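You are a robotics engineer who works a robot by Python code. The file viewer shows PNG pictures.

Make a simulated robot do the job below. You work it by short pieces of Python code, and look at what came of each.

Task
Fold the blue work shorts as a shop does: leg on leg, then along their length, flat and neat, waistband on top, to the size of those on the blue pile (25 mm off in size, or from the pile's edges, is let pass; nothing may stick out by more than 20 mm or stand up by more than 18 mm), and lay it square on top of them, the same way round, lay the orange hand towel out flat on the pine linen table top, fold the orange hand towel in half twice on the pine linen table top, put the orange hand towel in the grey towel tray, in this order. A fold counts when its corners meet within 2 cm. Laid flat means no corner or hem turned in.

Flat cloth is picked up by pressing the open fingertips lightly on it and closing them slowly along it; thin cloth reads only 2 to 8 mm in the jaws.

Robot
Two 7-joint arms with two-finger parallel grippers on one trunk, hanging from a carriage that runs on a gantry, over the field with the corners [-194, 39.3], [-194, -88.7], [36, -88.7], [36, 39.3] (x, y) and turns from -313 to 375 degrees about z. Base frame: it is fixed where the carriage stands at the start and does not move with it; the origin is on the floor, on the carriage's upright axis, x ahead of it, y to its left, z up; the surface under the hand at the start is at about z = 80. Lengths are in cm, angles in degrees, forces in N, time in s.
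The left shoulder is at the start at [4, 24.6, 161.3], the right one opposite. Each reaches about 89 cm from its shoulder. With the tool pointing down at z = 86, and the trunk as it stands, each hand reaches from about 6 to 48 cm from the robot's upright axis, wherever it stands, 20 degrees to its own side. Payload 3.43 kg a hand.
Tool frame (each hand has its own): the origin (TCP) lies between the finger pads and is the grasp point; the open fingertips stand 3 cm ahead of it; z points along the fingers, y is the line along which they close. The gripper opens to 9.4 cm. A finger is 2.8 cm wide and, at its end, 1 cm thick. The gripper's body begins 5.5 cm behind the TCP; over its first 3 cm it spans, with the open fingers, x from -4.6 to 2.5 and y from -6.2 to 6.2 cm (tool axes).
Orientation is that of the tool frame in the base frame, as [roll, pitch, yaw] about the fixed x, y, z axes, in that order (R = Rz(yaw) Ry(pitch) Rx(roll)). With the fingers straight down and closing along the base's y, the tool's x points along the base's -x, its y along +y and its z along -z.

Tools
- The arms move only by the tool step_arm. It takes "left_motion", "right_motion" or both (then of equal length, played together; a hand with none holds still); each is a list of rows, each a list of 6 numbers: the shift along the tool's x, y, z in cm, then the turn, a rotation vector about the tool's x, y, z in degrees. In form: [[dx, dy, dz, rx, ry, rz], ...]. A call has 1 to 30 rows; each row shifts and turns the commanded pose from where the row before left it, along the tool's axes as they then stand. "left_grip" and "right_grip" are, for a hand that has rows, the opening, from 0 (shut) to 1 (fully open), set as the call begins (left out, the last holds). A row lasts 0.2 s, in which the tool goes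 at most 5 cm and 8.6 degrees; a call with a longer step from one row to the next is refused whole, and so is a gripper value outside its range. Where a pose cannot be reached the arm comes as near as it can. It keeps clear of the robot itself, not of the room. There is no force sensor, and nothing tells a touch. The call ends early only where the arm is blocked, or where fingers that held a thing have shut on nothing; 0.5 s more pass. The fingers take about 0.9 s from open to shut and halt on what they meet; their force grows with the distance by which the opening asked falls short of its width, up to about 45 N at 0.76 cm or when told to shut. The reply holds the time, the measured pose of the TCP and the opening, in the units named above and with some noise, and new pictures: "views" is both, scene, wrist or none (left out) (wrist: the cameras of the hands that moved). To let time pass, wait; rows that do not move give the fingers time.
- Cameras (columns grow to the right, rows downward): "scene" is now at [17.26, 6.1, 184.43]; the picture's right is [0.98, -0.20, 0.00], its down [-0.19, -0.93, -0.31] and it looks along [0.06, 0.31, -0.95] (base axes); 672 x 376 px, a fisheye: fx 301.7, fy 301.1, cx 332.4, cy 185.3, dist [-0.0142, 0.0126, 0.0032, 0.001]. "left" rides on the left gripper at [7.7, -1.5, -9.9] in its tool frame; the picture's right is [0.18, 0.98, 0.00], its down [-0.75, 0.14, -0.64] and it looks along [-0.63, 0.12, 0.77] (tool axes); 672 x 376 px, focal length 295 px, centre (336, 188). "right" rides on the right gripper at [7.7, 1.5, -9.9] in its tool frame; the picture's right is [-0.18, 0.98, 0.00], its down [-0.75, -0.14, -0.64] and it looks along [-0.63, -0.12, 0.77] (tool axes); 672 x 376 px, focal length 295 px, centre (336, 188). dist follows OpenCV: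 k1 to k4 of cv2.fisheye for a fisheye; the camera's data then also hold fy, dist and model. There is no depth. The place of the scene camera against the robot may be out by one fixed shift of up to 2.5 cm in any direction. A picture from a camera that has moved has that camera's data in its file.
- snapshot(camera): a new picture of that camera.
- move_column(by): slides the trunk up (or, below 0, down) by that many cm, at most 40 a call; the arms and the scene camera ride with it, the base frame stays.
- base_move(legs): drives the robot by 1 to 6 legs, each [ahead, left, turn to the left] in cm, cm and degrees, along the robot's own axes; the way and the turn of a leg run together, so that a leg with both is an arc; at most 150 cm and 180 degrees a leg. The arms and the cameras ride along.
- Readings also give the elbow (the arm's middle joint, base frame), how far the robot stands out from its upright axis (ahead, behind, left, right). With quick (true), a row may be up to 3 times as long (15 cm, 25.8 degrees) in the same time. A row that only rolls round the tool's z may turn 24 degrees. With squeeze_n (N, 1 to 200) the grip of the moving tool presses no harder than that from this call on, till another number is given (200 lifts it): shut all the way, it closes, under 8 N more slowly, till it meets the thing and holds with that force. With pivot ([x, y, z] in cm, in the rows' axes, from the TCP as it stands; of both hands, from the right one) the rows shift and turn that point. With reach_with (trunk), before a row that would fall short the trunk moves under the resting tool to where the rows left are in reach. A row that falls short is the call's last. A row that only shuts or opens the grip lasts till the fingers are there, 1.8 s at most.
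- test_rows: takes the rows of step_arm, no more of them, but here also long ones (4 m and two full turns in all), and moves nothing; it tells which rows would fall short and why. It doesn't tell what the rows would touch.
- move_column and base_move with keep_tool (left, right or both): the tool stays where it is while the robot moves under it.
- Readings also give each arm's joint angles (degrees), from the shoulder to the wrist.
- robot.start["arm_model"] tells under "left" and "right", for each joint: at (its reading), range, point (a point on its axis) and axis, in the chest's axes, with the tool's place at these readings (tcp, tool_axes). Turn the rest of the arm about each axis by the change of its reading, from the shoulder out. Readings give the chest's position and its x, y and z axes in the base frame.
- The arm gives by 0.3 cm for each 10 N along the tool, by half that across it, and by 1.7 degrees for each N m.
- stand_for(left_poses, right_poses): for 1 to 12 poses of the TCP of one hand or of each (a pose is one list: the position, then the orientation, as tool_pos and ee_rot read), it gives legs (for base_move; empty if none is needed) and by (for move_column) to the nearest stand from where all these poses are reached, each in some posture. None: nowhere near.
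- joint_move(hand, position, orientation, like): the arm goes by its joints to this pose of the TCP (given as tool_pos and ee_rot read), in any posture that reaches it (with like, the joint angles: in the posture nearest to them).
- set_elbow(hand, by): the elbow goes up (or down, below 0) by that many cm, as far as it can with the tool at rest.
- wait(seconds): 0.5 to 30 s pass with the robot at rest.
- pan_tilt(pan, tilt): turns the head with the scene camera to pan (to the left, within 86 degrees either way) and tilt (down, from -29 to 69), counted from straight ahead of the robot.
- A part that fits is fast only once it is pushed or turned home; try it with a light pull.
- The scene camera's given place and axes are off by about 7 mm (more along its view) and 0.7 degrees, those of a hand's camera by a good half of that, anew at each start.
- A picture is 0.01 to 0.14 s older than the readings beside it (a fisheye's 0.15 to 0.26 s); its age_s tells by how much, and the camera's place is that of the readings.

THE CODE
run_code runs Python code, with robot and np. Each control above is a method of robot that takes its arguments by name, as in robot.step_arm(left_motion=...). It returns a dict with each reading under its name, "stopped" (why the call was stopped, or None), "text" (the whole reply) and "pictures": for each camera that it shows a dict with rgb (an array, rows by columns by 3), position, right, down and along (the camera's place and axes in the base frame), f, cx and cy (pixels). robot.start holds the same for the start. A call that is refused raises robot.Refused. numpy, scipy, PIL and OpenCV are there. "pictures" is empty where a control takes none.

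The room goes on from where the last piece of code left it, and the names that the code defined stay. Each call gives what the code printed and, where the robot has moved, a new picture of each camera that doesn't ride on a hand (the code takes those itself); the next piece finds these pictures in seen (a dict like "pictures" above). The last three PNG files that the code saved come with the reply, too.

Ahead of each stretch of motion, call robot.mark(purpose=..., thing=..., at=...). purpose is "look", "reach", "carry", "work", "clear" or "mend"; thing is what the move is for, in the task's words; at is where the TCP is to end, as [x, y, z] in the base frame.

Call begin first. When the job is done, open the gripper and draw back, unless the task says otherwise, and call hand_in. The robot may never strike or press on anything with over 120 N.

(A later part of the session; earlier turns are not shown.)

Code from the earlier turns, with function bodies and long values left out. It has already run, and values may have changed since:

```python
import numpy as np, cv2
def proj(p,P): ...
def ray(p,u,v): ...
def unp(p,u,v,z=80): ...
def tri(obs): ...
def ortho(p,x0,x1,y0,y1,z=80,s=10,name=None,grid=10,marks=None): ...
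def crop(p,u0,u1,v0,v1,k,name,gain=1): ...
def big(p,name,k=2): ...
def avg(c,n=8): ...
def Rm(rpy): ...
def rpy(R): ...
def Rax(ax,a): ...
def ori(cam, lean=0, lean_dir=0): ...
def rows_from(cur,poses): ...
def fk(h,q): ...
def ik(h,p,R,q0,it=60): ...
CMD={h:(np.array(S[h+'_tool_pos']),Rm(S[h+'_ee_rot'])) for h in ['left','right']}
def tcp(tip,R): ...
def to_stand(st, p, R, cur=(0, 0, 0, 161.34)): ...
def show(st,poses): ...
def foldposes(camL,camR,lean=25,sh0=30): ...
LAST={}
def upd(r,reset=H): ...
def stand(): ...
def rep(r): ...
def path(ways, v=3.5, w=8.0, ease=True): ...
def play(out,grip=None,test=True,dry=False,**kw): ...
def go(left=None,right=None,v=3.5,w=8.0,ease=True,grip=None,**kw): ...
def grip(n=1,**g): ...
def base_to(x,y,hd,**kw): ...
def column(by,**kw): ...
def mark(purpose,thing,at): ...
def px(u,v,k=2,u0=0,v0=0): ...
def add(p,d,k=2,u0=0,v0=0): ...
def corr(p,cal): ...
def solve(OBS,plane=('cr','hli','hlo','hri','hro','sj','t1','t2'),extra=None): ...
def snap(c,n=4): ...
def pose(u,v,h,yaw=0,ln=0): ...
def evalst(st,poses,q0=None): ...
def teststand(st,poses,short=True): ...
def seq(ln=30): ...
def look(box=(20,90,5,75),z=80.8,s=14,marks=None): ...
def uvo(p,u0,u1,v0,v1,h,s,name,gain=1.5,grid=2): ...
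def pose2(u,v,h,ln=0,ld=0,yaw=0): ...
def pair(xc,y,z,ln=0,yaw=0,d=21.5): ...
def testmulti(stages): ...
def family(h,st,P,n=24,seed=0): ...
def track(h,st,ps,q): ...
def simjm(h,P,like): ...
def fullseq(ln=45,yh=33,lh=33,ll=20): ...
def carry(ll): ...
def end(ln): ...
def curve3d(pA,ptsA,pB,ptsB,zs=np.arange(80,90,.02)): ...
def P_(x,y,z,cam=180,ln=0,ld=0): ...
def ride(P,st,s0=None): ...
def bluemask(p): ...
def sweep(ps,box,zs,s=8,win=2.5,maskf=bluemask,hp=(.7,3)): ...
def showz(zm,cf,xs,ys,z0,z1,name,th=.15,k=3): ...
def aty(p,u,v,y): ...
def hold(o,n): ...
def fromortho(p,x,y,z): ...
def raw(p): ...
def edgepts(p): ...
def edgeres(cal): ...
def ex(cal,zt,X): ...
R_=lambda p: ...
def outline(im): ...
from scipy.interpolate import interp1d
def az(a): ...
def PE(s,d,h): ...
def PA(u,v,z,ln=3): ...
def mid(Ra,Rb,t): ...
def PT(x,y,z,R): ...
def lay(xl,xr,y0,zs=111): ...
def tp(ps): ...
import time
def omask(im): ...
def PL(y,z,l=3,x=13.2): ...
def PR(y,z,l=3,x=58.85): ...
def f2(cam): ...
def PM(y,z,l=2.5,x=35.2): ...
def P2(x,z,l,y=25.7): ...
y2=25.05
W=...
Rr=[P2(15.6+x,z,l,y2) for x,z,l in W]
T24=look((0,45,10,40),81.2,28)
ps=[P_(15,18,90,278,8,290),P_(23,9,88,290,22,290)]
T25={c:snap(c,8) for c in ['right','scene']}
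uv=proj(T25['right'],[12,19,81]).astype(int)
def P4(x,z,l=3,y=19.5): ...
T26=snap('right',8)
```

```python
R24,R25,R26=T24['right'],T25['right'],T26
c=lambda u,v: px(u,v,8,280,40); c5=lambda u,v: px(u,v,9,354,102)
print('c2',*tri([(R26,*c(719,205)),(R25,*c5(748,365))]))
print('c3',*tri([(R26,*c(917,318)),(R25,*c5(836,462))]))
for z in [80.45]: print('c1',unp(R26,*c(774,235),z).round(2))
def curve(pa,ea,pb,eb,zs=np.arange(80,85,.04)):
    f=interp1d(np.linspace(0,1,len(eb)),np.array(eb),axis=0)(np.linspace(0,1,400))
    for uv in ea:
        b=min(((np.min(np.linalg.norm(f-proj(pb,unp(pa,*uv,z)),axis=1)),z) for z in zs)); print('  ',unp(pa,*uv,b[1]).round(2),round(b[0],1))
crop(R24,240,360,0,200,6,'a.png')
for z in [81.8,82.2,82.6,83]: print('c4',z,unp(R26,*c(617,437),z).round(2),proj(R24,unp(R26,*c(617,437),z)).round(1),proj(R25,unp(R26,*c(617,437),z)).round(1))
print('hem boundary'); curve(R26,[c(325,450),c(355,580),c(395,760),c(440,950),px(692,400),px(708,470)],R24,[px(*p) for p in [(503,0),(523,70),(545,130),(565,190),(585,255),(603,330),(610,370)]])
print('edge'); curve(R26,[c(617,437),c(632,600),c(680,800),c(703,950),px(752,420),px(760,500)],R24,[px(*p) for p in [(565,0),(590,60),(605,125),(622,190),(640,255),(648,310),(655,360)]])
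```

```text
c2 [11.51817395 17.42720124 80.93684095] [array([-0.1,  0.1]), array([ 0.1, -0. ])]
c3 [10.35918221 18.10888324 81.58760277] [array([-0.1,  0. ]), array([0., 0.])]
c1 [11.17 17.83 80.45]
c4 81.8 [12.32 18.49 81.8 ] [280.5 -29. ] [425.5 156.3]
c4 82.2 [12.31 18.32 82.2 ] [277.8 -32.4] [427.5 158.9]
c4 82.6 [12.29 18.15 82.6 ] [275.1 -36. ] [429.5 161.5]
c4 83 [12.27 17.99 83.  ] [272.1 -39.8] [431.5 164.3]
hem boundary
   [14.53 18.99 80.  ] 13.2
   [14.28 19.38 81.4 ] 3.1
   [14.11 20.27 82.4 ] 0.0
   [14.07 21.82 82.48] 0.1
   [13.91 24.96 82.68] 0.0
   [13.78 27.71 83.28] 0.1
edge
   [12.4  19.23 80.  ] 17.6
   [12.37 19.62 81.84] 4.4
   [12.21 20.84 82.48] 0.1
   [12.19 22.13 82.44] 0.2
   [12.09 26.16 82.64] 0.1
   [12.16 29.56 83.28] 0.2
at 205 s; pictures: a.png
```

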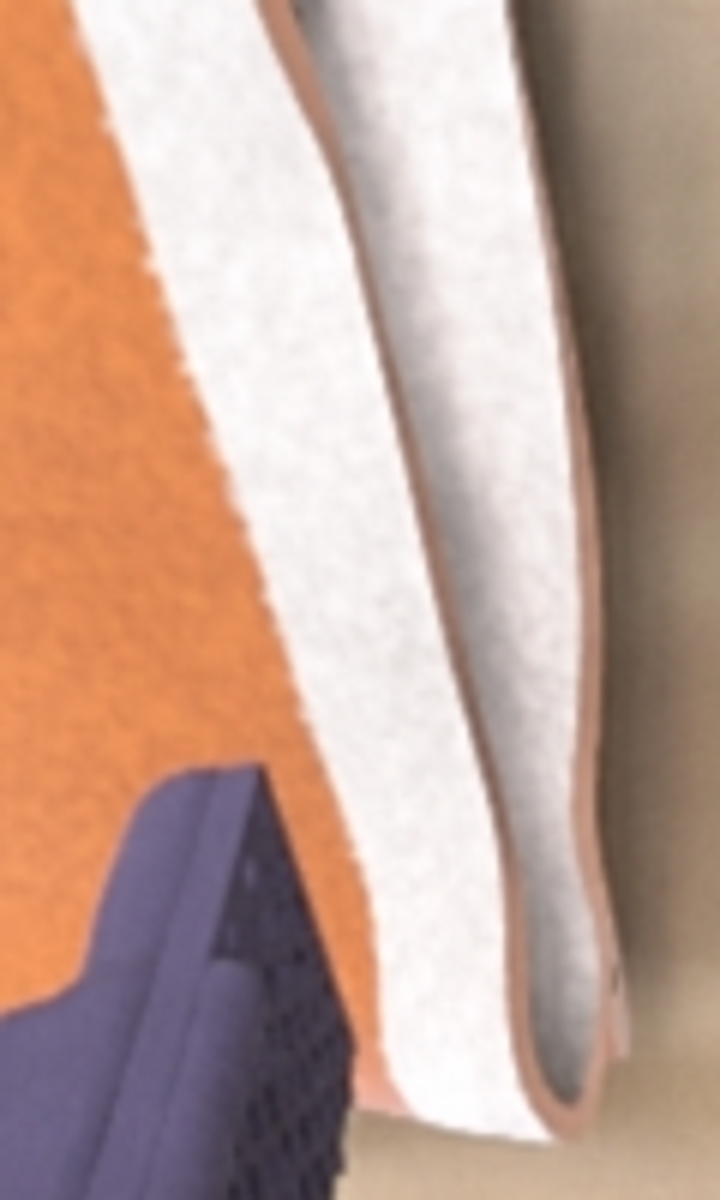

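```python
mark('mend','orange hand towel',P4(14.4,82.3)[0])
r=play({'right':[P4(14.1,83.2,2),P4(14.1,82.3,2),P4(14.1,81.9,2)]})
r=play({'right':[P4(14.65,81.92,2),P4(15.2,81.95,2)]},grip={'right':2.4},test=False)
T27=snap('right',4); crop(T27,240,460,40,200,6,'a.png')
```

```text
t=205.6 stop=None | l [-11.16  16.11  89.46] err [-0.05 -0.01 -0.01] w=3.57 | r [13.97 19.56 84.91] err [-0.03  0.06  0.01] w=4.62
t=206.7 stop=None | l [-11.17  16.12  89.46] err [-0.06  0.   -0.01] w=3.57 | r [15.07 19.56 85.03] err [-0.03  0.06  0.08] w=2.33
at 207 s; pictures: scene, a.png
```

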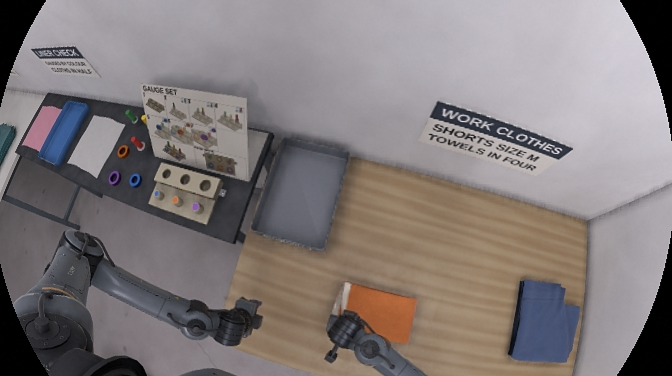

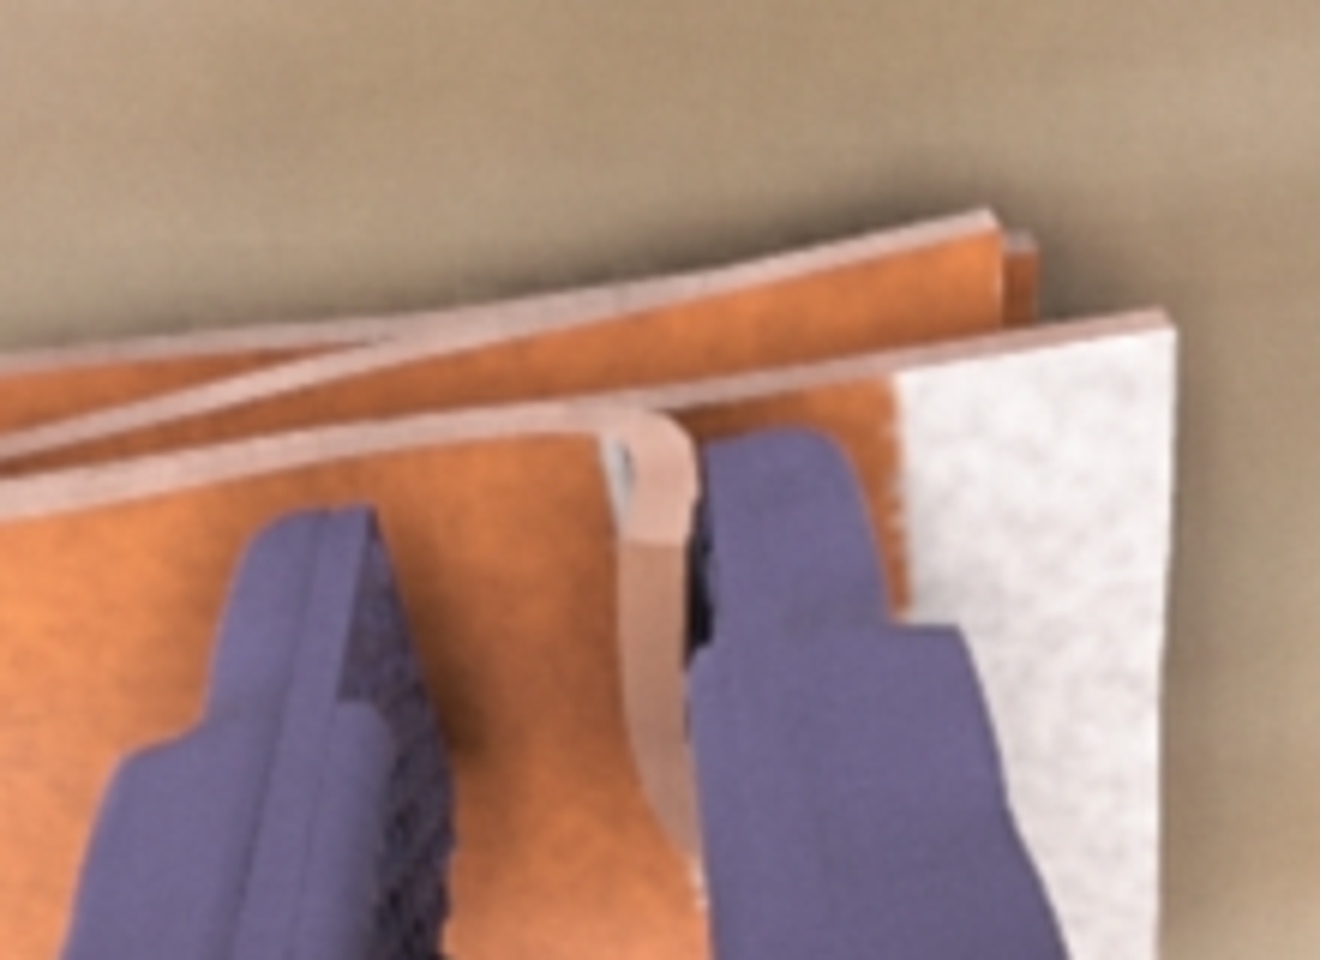

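```python
r=play({'right':[P4(15.1,82.25,2),P4(14.55,82.3,2),P4(14.2,82.3,2),P4(14.2,82.3,2)]},grip={'right':0},test=False)
mark('mend','orange hand towel',P4(12.7,82.6,20,19.25)[0])
r=go(right=[P4(13.7,83.0,8,19.4),P4(13.0,82.9,15,19.3),P4(12.7,82.6,20,19.25)],v=.6,w=5,ease=False)
T28={c:snap(c,6) for c in ['right','scene']}; big(T28['right'],'a.png'); crop(T28['right'],240,460,40,200,6,'b.png')
```

```text
t=207.6 stop=None | l [-11.16  16.12  89.46] err [-0.05  0.   -0.01] w=3.57 | r [14.07 19.59 85.3 ] err [-0.03  0.09  0.  ] w=0.42
t=209.7 stop=None | l [-11.16  16.11  89.46] err [-0.05 -0.01 -0.01] w=3.57 | r [11.57 19.27 85.4 ] err [-0.1   0.02 -0.02] w=0.40
at 210 s; pictures: scene, a.png, b.png
```

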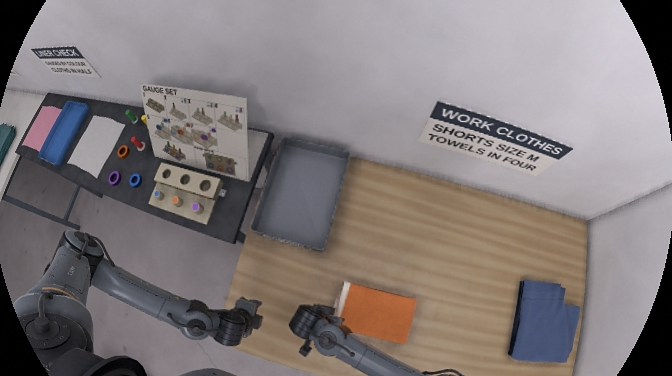

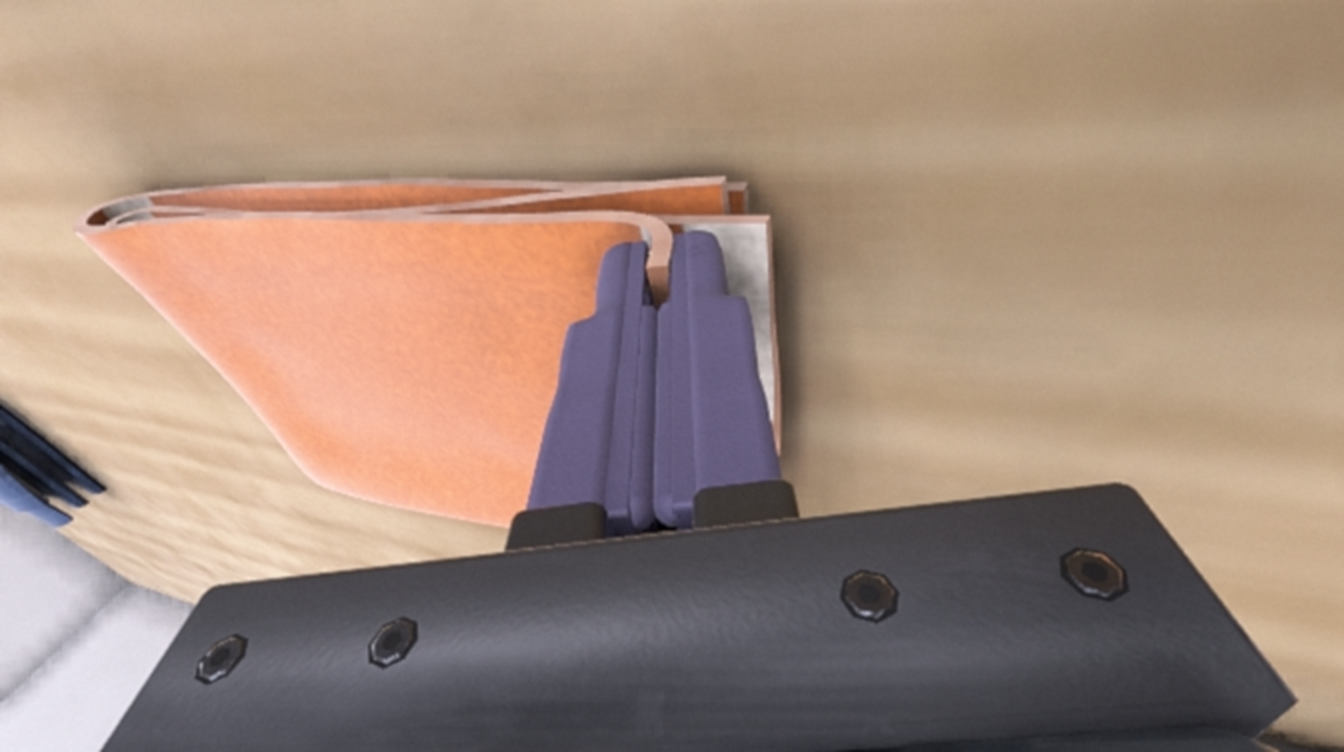

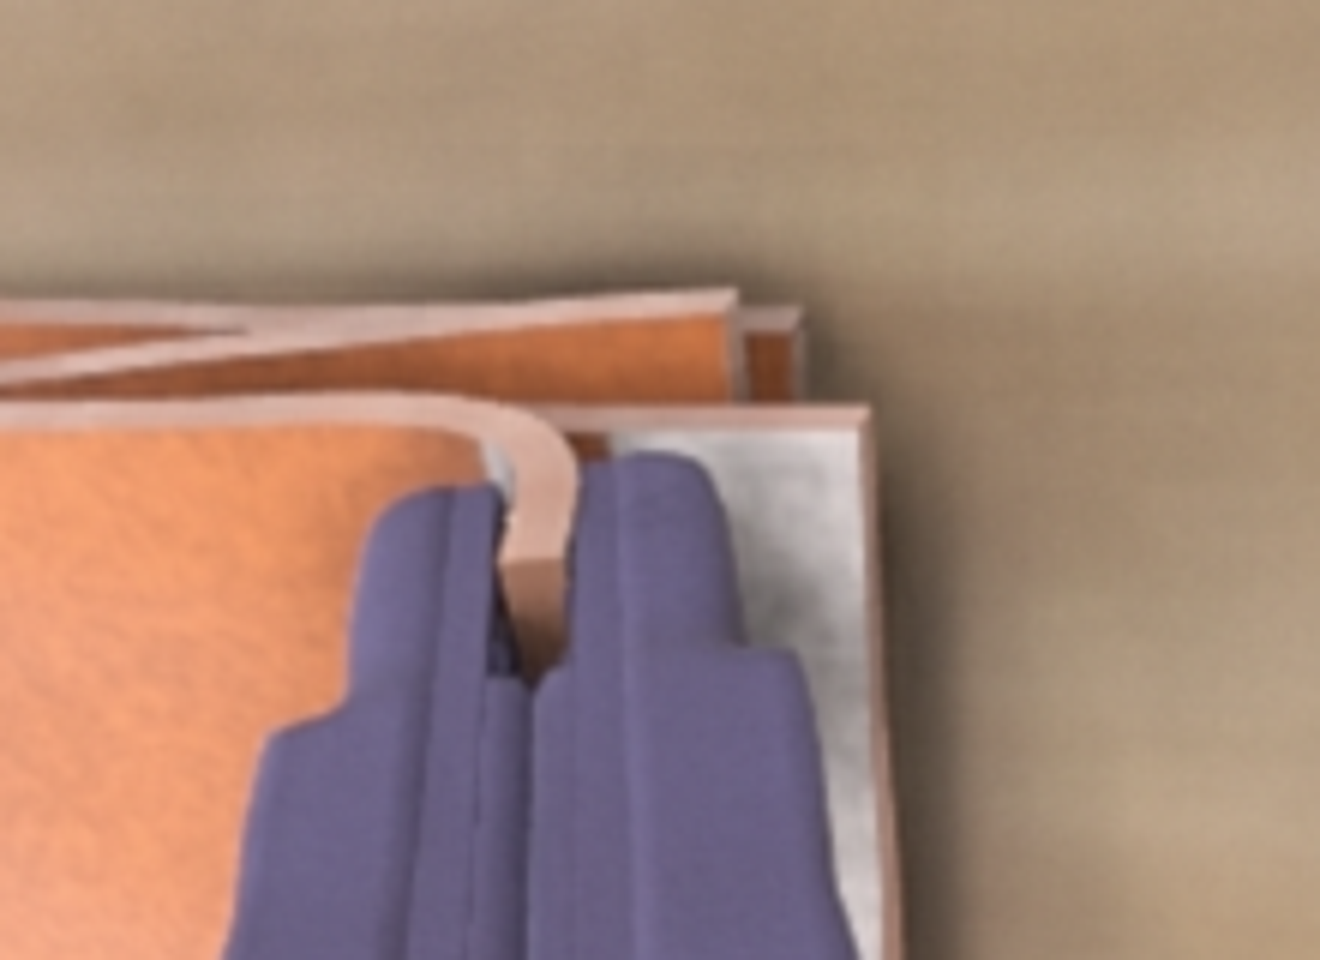

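```python
R28=T28['right']; c=lambda u,v: px(u,v,6,240,40)
print('c1',unp(R28,*c(795,331),80.45).round(2),'c2',unp(R28,*c(729,311),80.94).round(2),'c3',unp(R28,*c(860,428),81.59).round(2),'hem3',unp(R28,*c(612,432),81.5).round(2))
print('hem4 bnd',[unp(R28,*c(482,442),z).round(2) for z in (82.1,82.4,82.7)])
print('crease',unp(R28,*px(75,232),81.4).round(2),unp(T25['right'],*px(268,262),81.2).round(2))
```

```text
c1 [11.06 17.85 80.45] c2 [11.42 17.45 80.94] c3 [10.31 18.12 81.59] hem3 [12.33 18.17 81.5 ]
hem4 bnd [array([13.16, 17.93, 82.1 ]), array([13.01, 17.78, 82.4 ]), array([12.85, 17.62, 82.7 ])]
crease [38.63 18.19 81.4 ] [36.26 17.68 81.2 ]
at 210 s; pictures: none, as the robot has not moved
```

```python
Rr=[P4(12.7,82.9,20,19.25),P4(12.6,83.3,20,19.25),P4(12.4,84,18,19.5),P4(12.3,85.2,15,20.2),P4(12.4,86.2,12,21),P4(12.5,86.5,11,21.5)]
mark('clear','orange hand towel',Rr[-1][0])
r=play({'right':Rr},grip={'right':4.0})
r=robot.wait(seconds=1.5); upd(r,reset=[])
T29={c:snap(c,8) for c in ['right','scene']}; big(T29['right'],'a.png'); crop(T29['right'],260,420,20,140,8,'b.png')
```

```text
t=211.4 stop=None | l [-11.17  16.12  89.46] err [-0.06  0.   -0.01] w=3.57 | r [11.89 21.53 89.4 ] err [-0.04  0.03 -0.04] w=3.99
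at 213 s; pictures: scene, a.png, b.png
```

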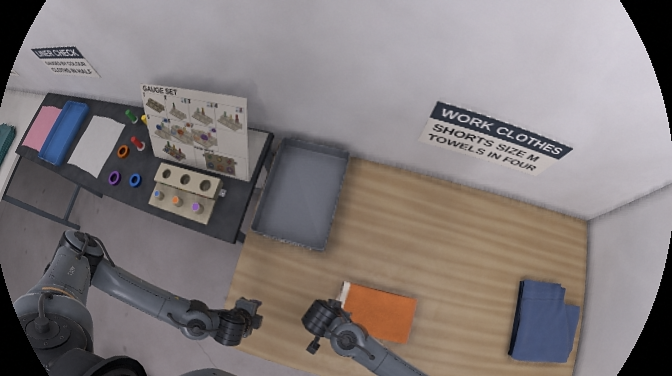

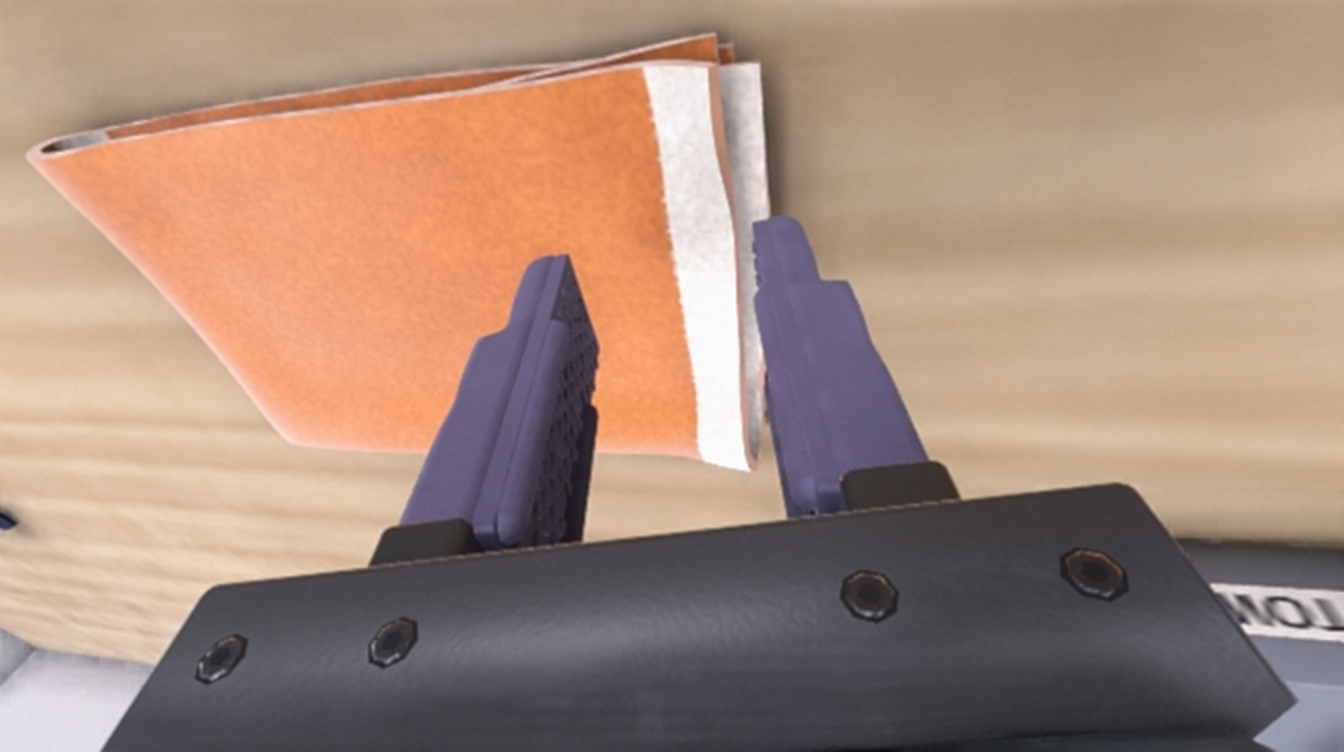

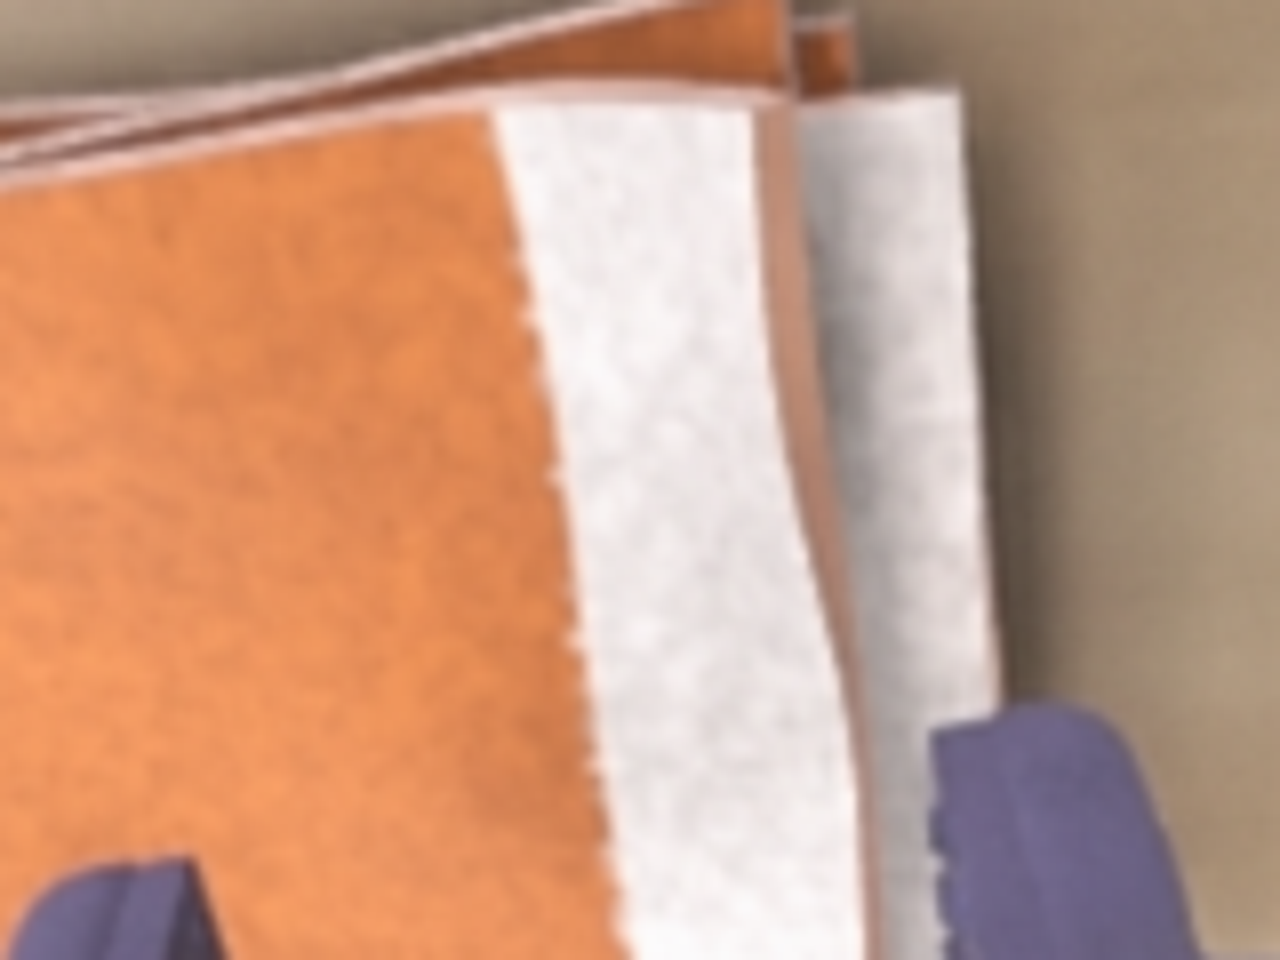

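```python
R29=T29['right']; c=lambda u,v: px(u,v,8,260,20)
print('c1',unp(R29,*c(845,32),80.45).round(2),'c2',unp(R29,*px(713,38),80.94).round(2),'c3',unp(R29,*c(957,95),81.59).round(2))
for z in [82.1,82.4,82.7,83,83.3]: print(z,'bnd',unp(R29,*c(490,112),z).round(2),'c4 top',unp(R29,*c(752,110),z).round(2),'c4 bottom',unp(R29,*c(790,100),z-.4).round(2))
print('far white',[unp(R29,*px(752,470),z).round(2) for z in (82.5,83,83.5)])
ortho(T29['scene'],5,40,12,38,81.3,36,'b.png',grid=5)
```

```text
c1 [11.14 17.85 80.45] c2 [11.51 17.47 80.94] c3 [10.33 18.08 81.59]
82.1 bnd [13.22 17.65 82.1 ] c4 top [11.54 17.88 82.1 ] c4 bottom [11.36 17.94 81.7 ]
82.4 bnd [13.13 17.59 82.4 ] c4 top [11.49 17.81 82.4 ] c4 bottom [11.32 17.87 82.  ]
82.7 bnd [13.05 17.53 82.7 ] c4 top [11.44 17.74 82.7 ] c4 bottom [11.27 17.81 82.3 ]
83 bnd [12.96 17.47 83.  ] c4 top [11.39 17.68 83.  ] c4 bottom [11.22 17.74 82.6 ]
83.3 bnd [12.88 17.4  83.3 ] c4 top [11.33 17.61 83.3 ] c4 bottom [11.17 17.68 82.9 ]
far white [array([11.85, 32.71, 82.5 ]), array([11.75, 32.13, 83.  ]), array([11.65, 31.54, 83.5 ])]
at 213 s; pictures: b.png
```

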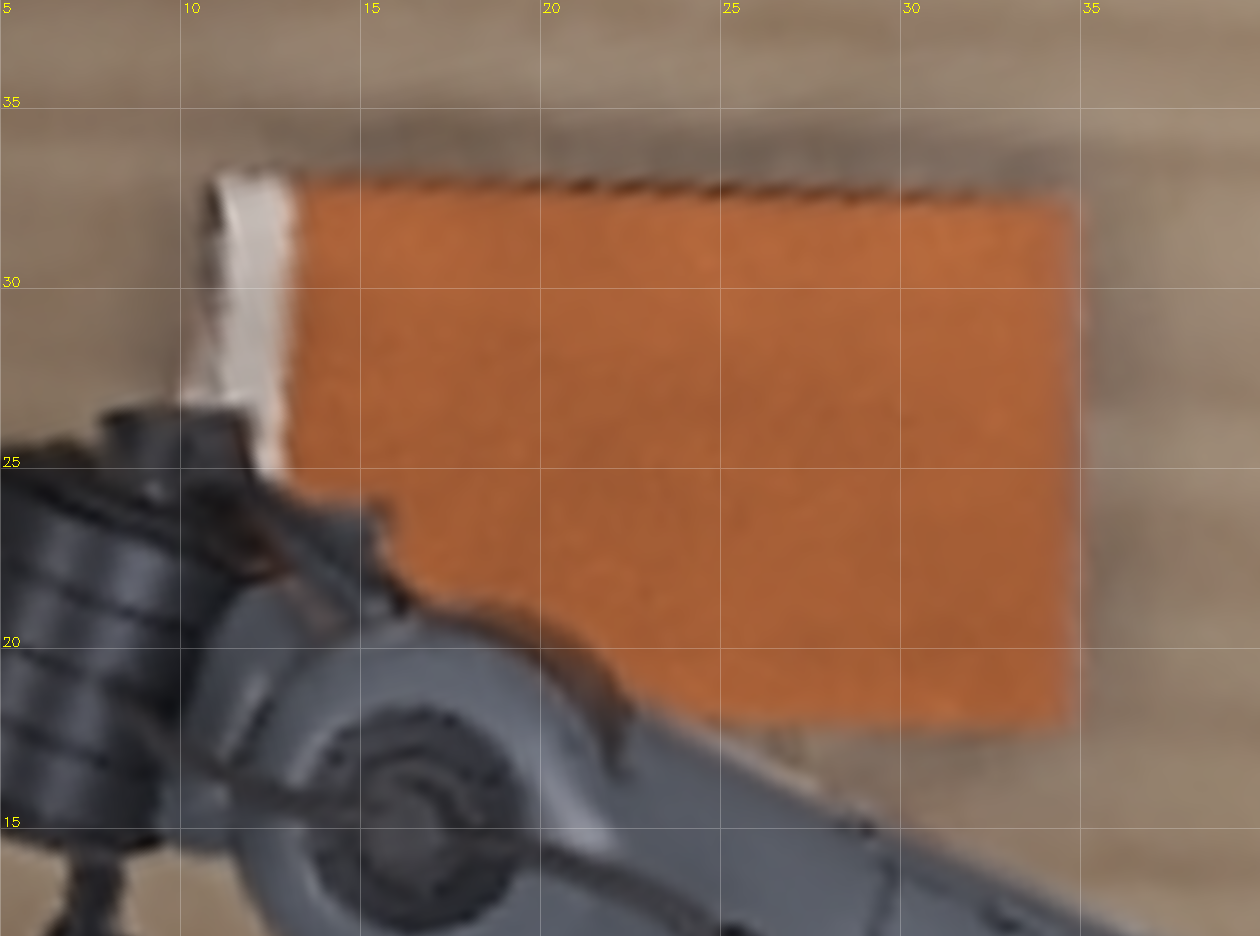

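```python
mark('work','orange hand towel',P4(14.1,81.5,4,19.1)[0])
o=path({'right':[P4(14.3,83.8,5,19.4),P4(14.2,82.6,4,19.1),P4(14.1,81.5,4,19.1)]},v=[2,1,.5],ease=False)
r=play(hold(o,9))
r=go(right=[P4(14.1,83.5,5,19.3),P4(13.4,85.6,9,21.5)],v=[1.2,2],ease=False,grip={'right':4.0})
r=robot.wait(seconds=1.0); upd(r,reset=[])
T30={c:snap(c,8) for c in ['right']}; big(T30['right'],'a.png'); crop(T30['right'],280,440,0,120,8,'b.png')
```

```text
t=216.0 stop=None | l [-11.14  16.11  89.45] err [-0.03 -0.01 -0.02] w=3.57 | r [13.81 19.13 84.55] err [-0.08  0.03  0.06] w=3.99
t=217.3 stop=None | l [-11.15  16.1   89.46] err [-0.04 -0.02 -0.01] w=3.57 | r [12.88 21.51 88.63] err [-0.05  0.01  0.07] w=3.99
at 218 s; pictures: scene, a.png, b.png
```

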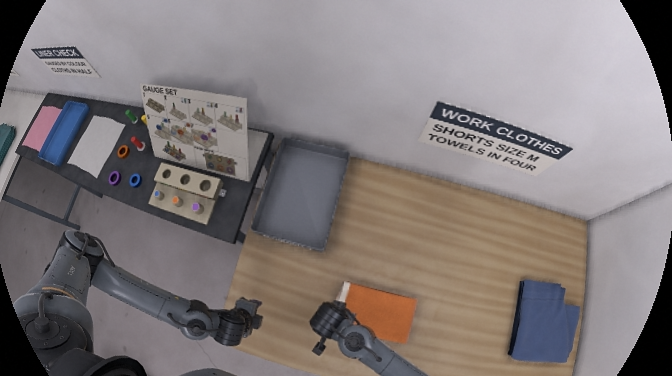

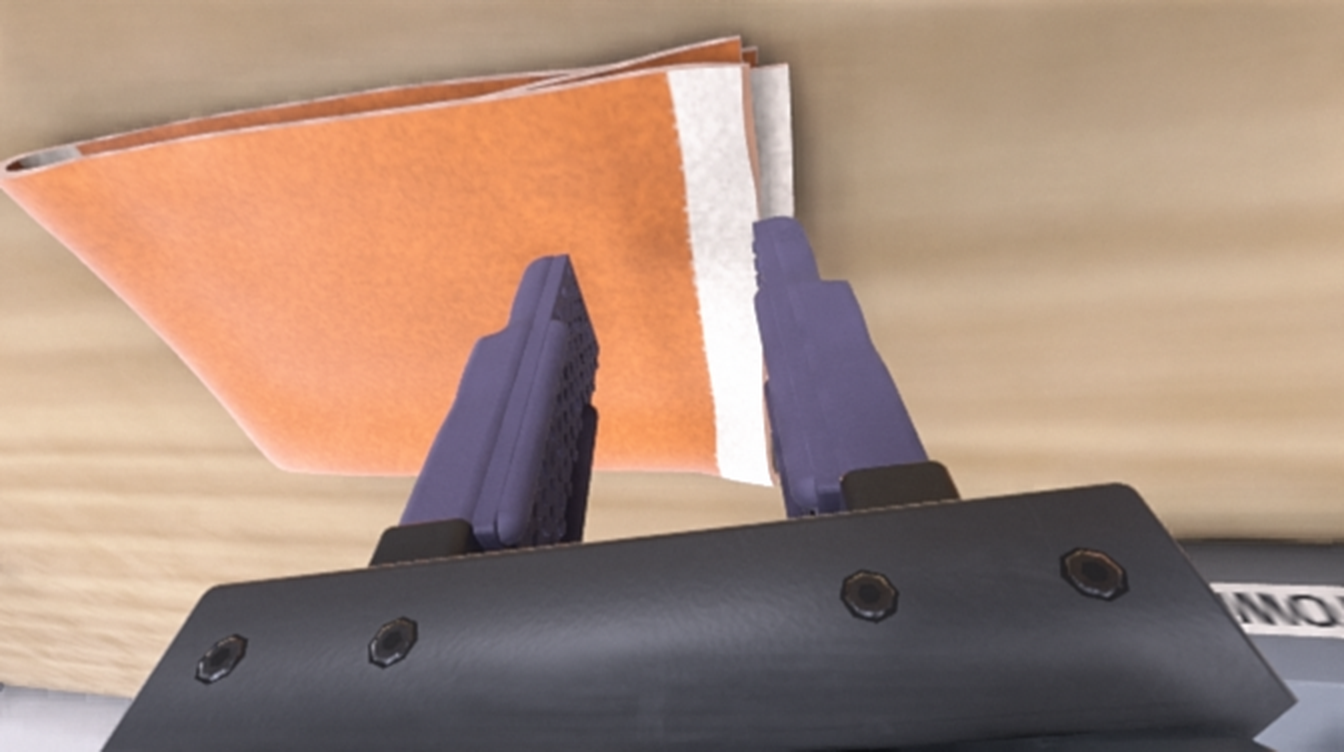

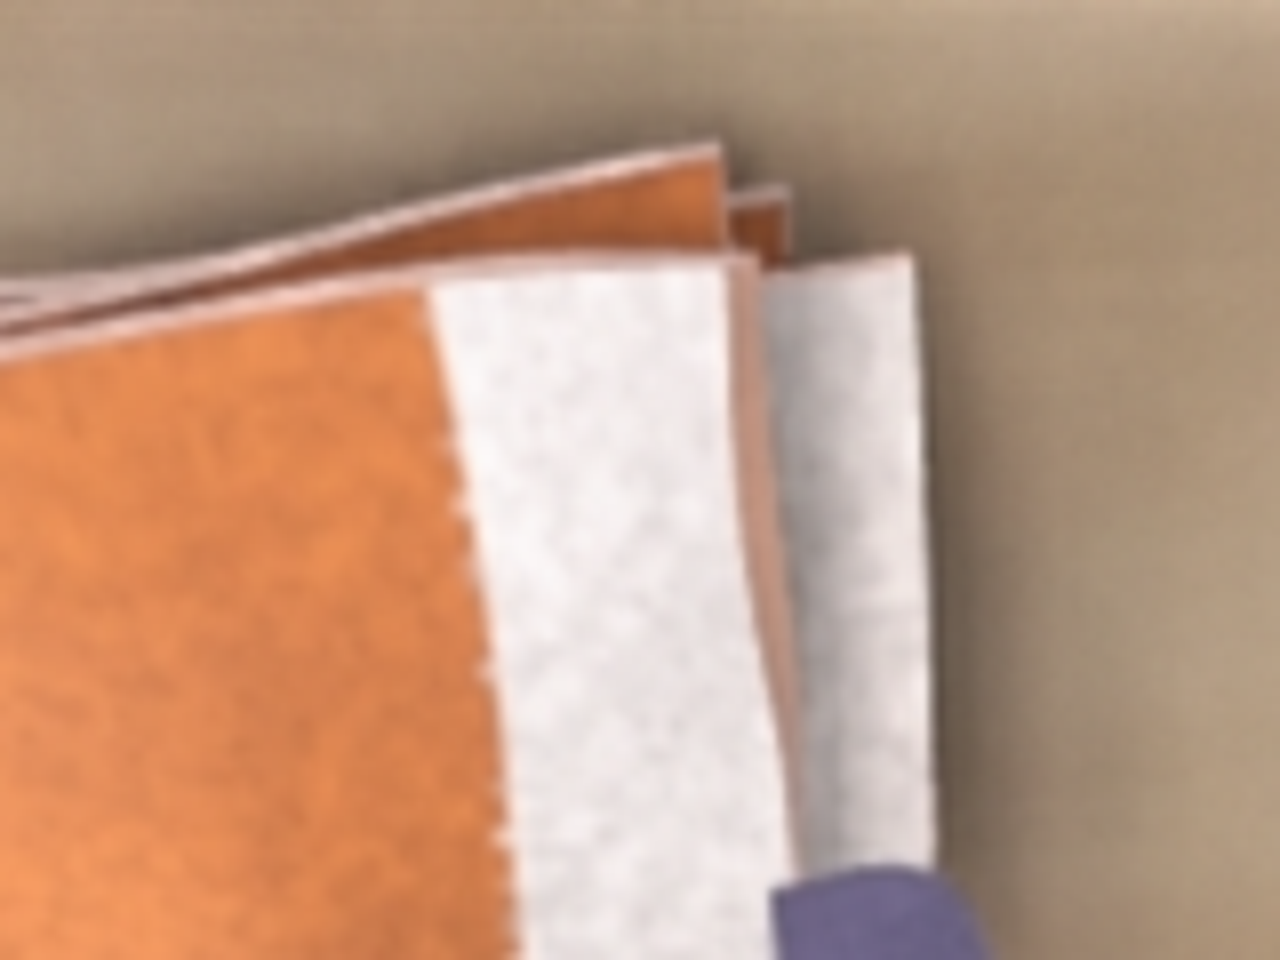

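```python
Sp=snap('scene',8); ortho(Sp,-35,15,30,80,85.8,22,'a.png',grid=5); ortho(Sp,-35,15,30,80,80.3,22,'b.png',grid=5)
s0=stand(); print(s0,LAST['left_elbow'],LAST['stands out'])
def TR(y,z,l,x=-9.3): return P_(x,y,z,360,l,270)
pick=[P4(13.4,83,10,25.1),P4(13.4,80.5,10,25.1),P4(15.9,80.4,15,25.1),P_(20,26,92,285,15,200),P_(21,32,104,320,25,240),P_(19,40,109,335,30,250)]
print('pick',teststand(s0,[(None,p) for p in pick]))
lay=[TR(62,109,30),TR(67,102,32),TR(65,99.5,30),TR(57,91.5,22),TR(51,85,17),TR(48.5,81.2,15),TR(47,90,10)]
for st in [(0,24,115),(-5,24,110),(-10,24,100),(-15,24,90),(5,26,125),(-5,26,115),(-12,26,105)]:
    st=st+(152.9,)
    print(st,teststand(st,[(None,p) for p in lay]),'| left hand',ride(CMD['left'],st)[0].round(),'elbow',ride((np.array(LAST['left_elbow']),np.eye(3)),st)[0].round())
```

```text
(9.04, 4.94, np.float64(90.09167316899322), 152.94) [-39.7, 16.2, 130.1] [27.0, 9.0, 56.0, 40.0]
pick every row is in reach
(0, 24, 115, 152.9) every row is in reach | left hand [-23.  26.  89.] elbow [-49.  14. 130.]
(-5, 24, 110, 152.9) every row is in reach | left hand [-28.  28.  89.] elbow [-55.  18. 130.]
(-10, 24, 100, 152.9) every row is in reach | left hand [-32.  32.  89.] elbow [-60.  27. 130.]
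(-15, 24, 90, 152.9) every row is in reach | left hand [-35.  35.  89.] elbow [-64.  35. 130.]
(5, 26, 125, 152.9) right : row 1 (row 1: would meet the robot's body; short by 1.2 cm and 2.0 degrees | left hand [-18.  24.  89.] elbow [-41.   7. 130.]
(-5, 26, 115, 152.9) every row is in reach | left hand [-28.  28.  89.] elbow [-54.  16. 130.]
(-12, 26, 105, 152.9) every row is in reach | left hand [-34.  32.  89.] elbow [-62.  24. 130.]
at 218 s; pictures: scene, a.png, b.png
```

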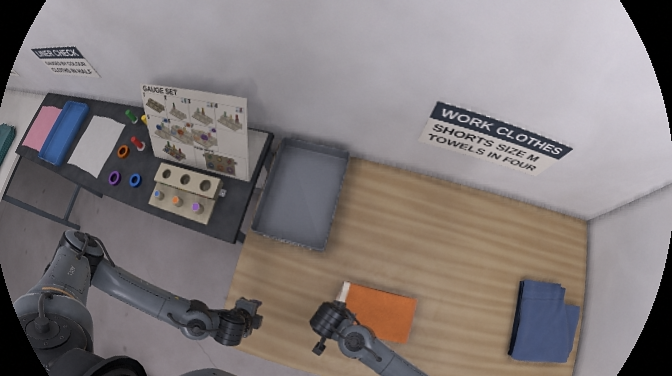

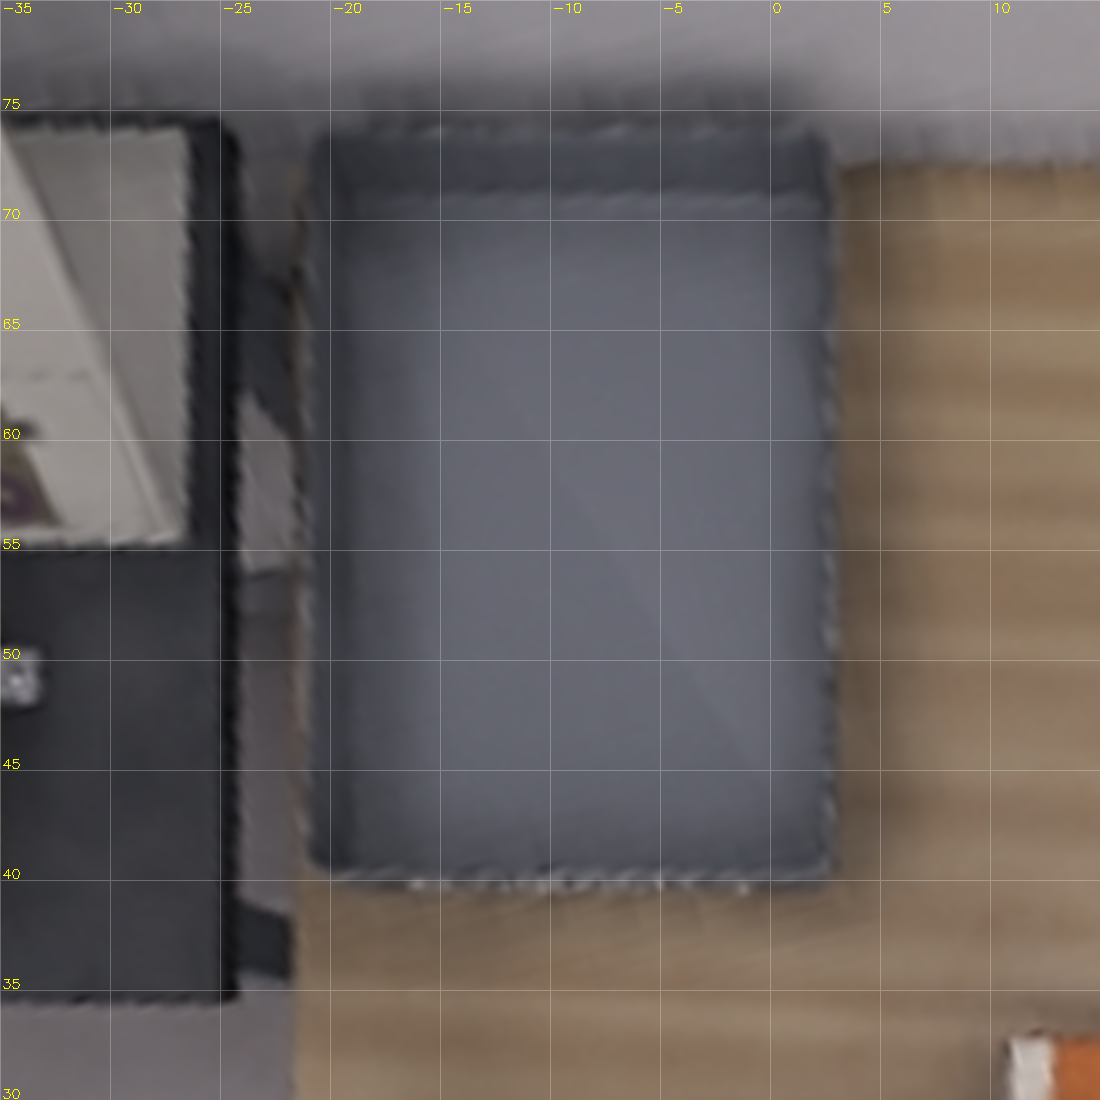

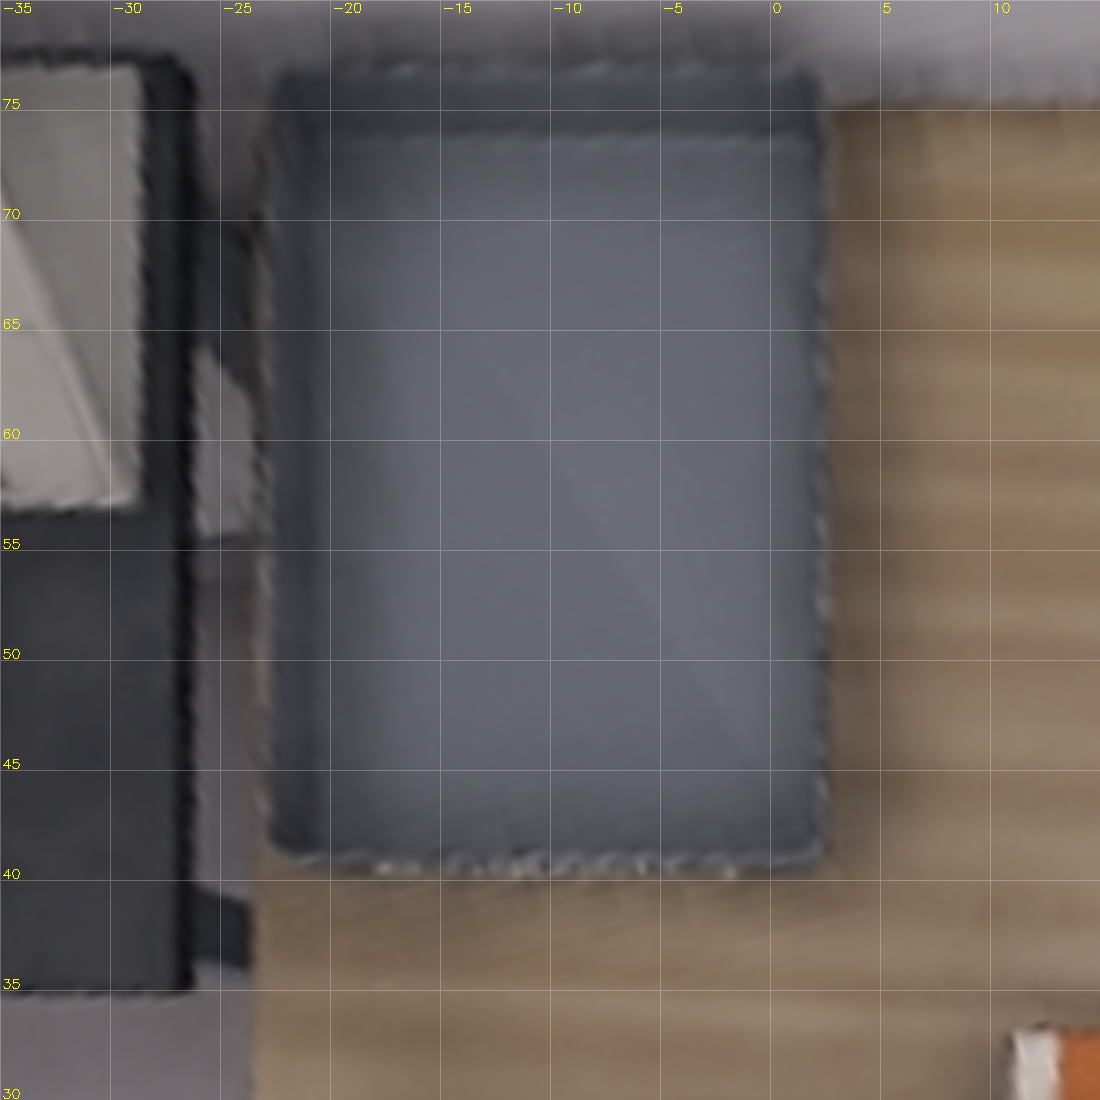

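```python
yp=25.0
mark('reach','orange hand towel',P4(15.7,80.4,15,yp)[0])
r=go(right=[P4(13.3,84.4,10,24.4),P4(13.3,82.2,10,yp),P4(13.3,80.5,10,yp)],v=[1.6,1.3,.7],grip={'right':7.0},ease=False)
T31=snap('right',3); big(T31,'c.png')
r=play({'right':[P4(13.9,80.48,12.5,yp),P4(14.5,80.45,15,yp)]},grip={'right':4.6},test=False)
T32=snap('right',3); big(T32,'a.png')
```

```text
t=219.9 stop=None | l [-11.11  16.11  89.46] err [ 0.   -0.01 -0.01] w=3.57 | r [12.71 25.   83.71] err [-0.07  0.    0.26] w=6.99
t=220.8 stop=None | l [-11.25  16.09  89.45] err [-0.14 -0.03 -0.02] w=3.57 | r [13.17 25.01 83.71] err [-0.55  0.01  0.36] w=4.64
at 221 s; pictures: scene, c.png, a.png
```

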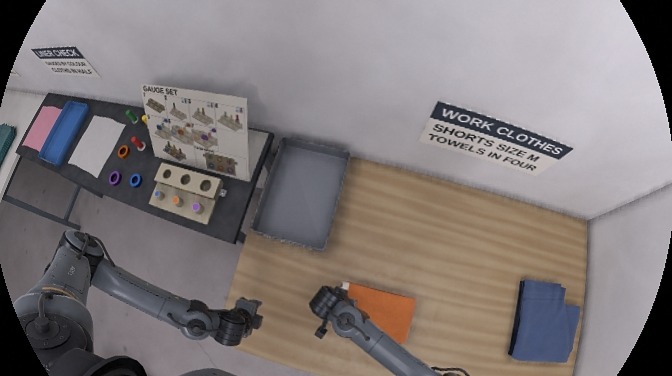

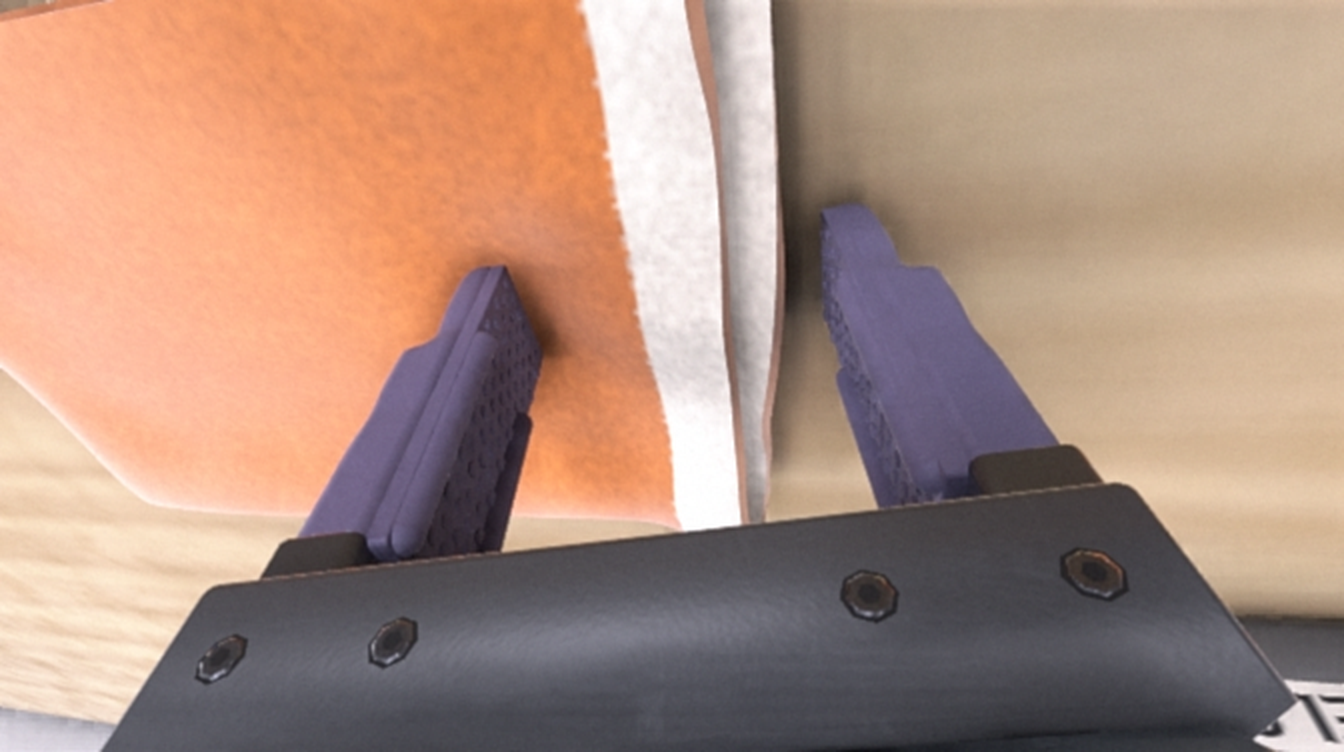

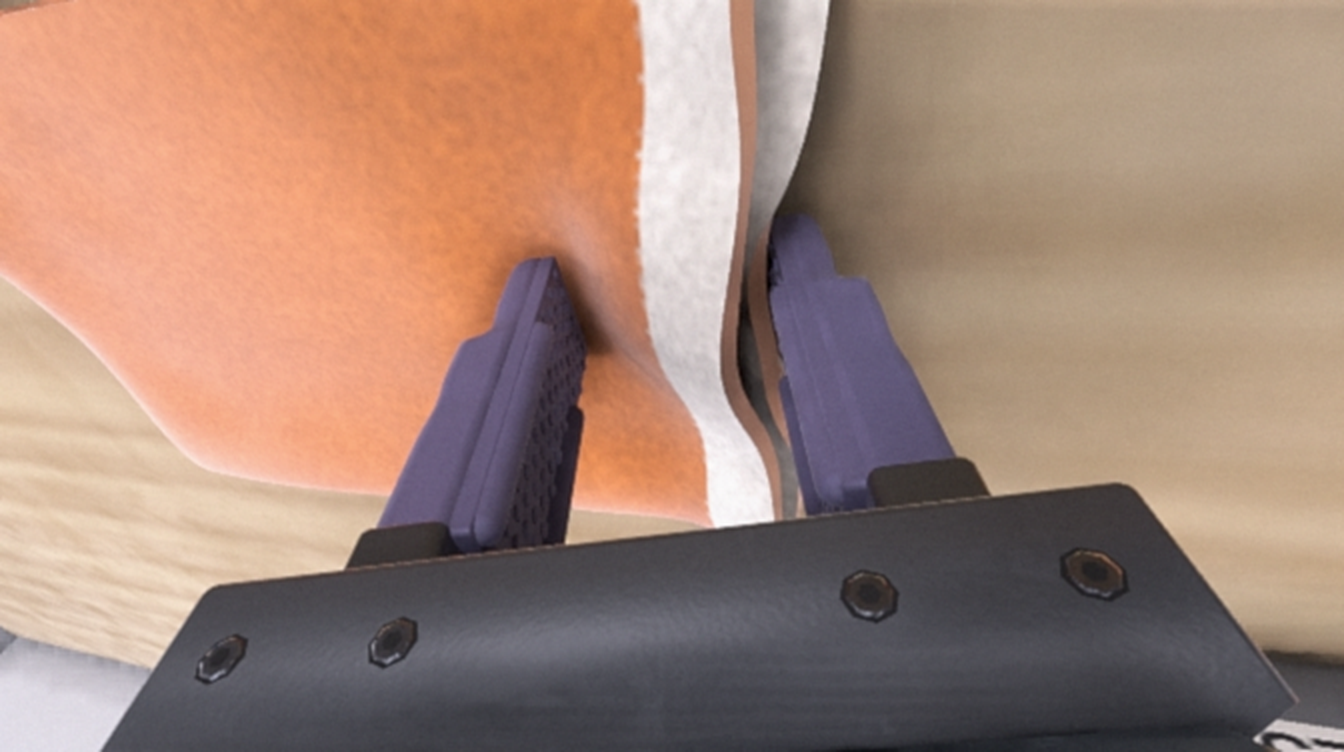

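```python
r=play({'right':[P4(15.0,80.42,16.5,yp),P4(15.5,80.4,17,yp),P4(15.5,80.4,17,yp)]},grip={'right':0},test=False)
T33={c:snap(c,4) for c in ['right','scene']}; big(T33['right'],'a.png'); ortho(T33['scene'],5,40,12,38,81.3,36,'b.png',grid=5)
```

```text
t=222.5 stop=None | l [-11.1   16.14  89.44] err [ 0.01  0.02 -0.03] w=3.57 | r [14.39 25.14 83.78] err [-0.23  0.14  0.51] w=1.47
at 223 s; pictures: scene, a.png, b.png
```

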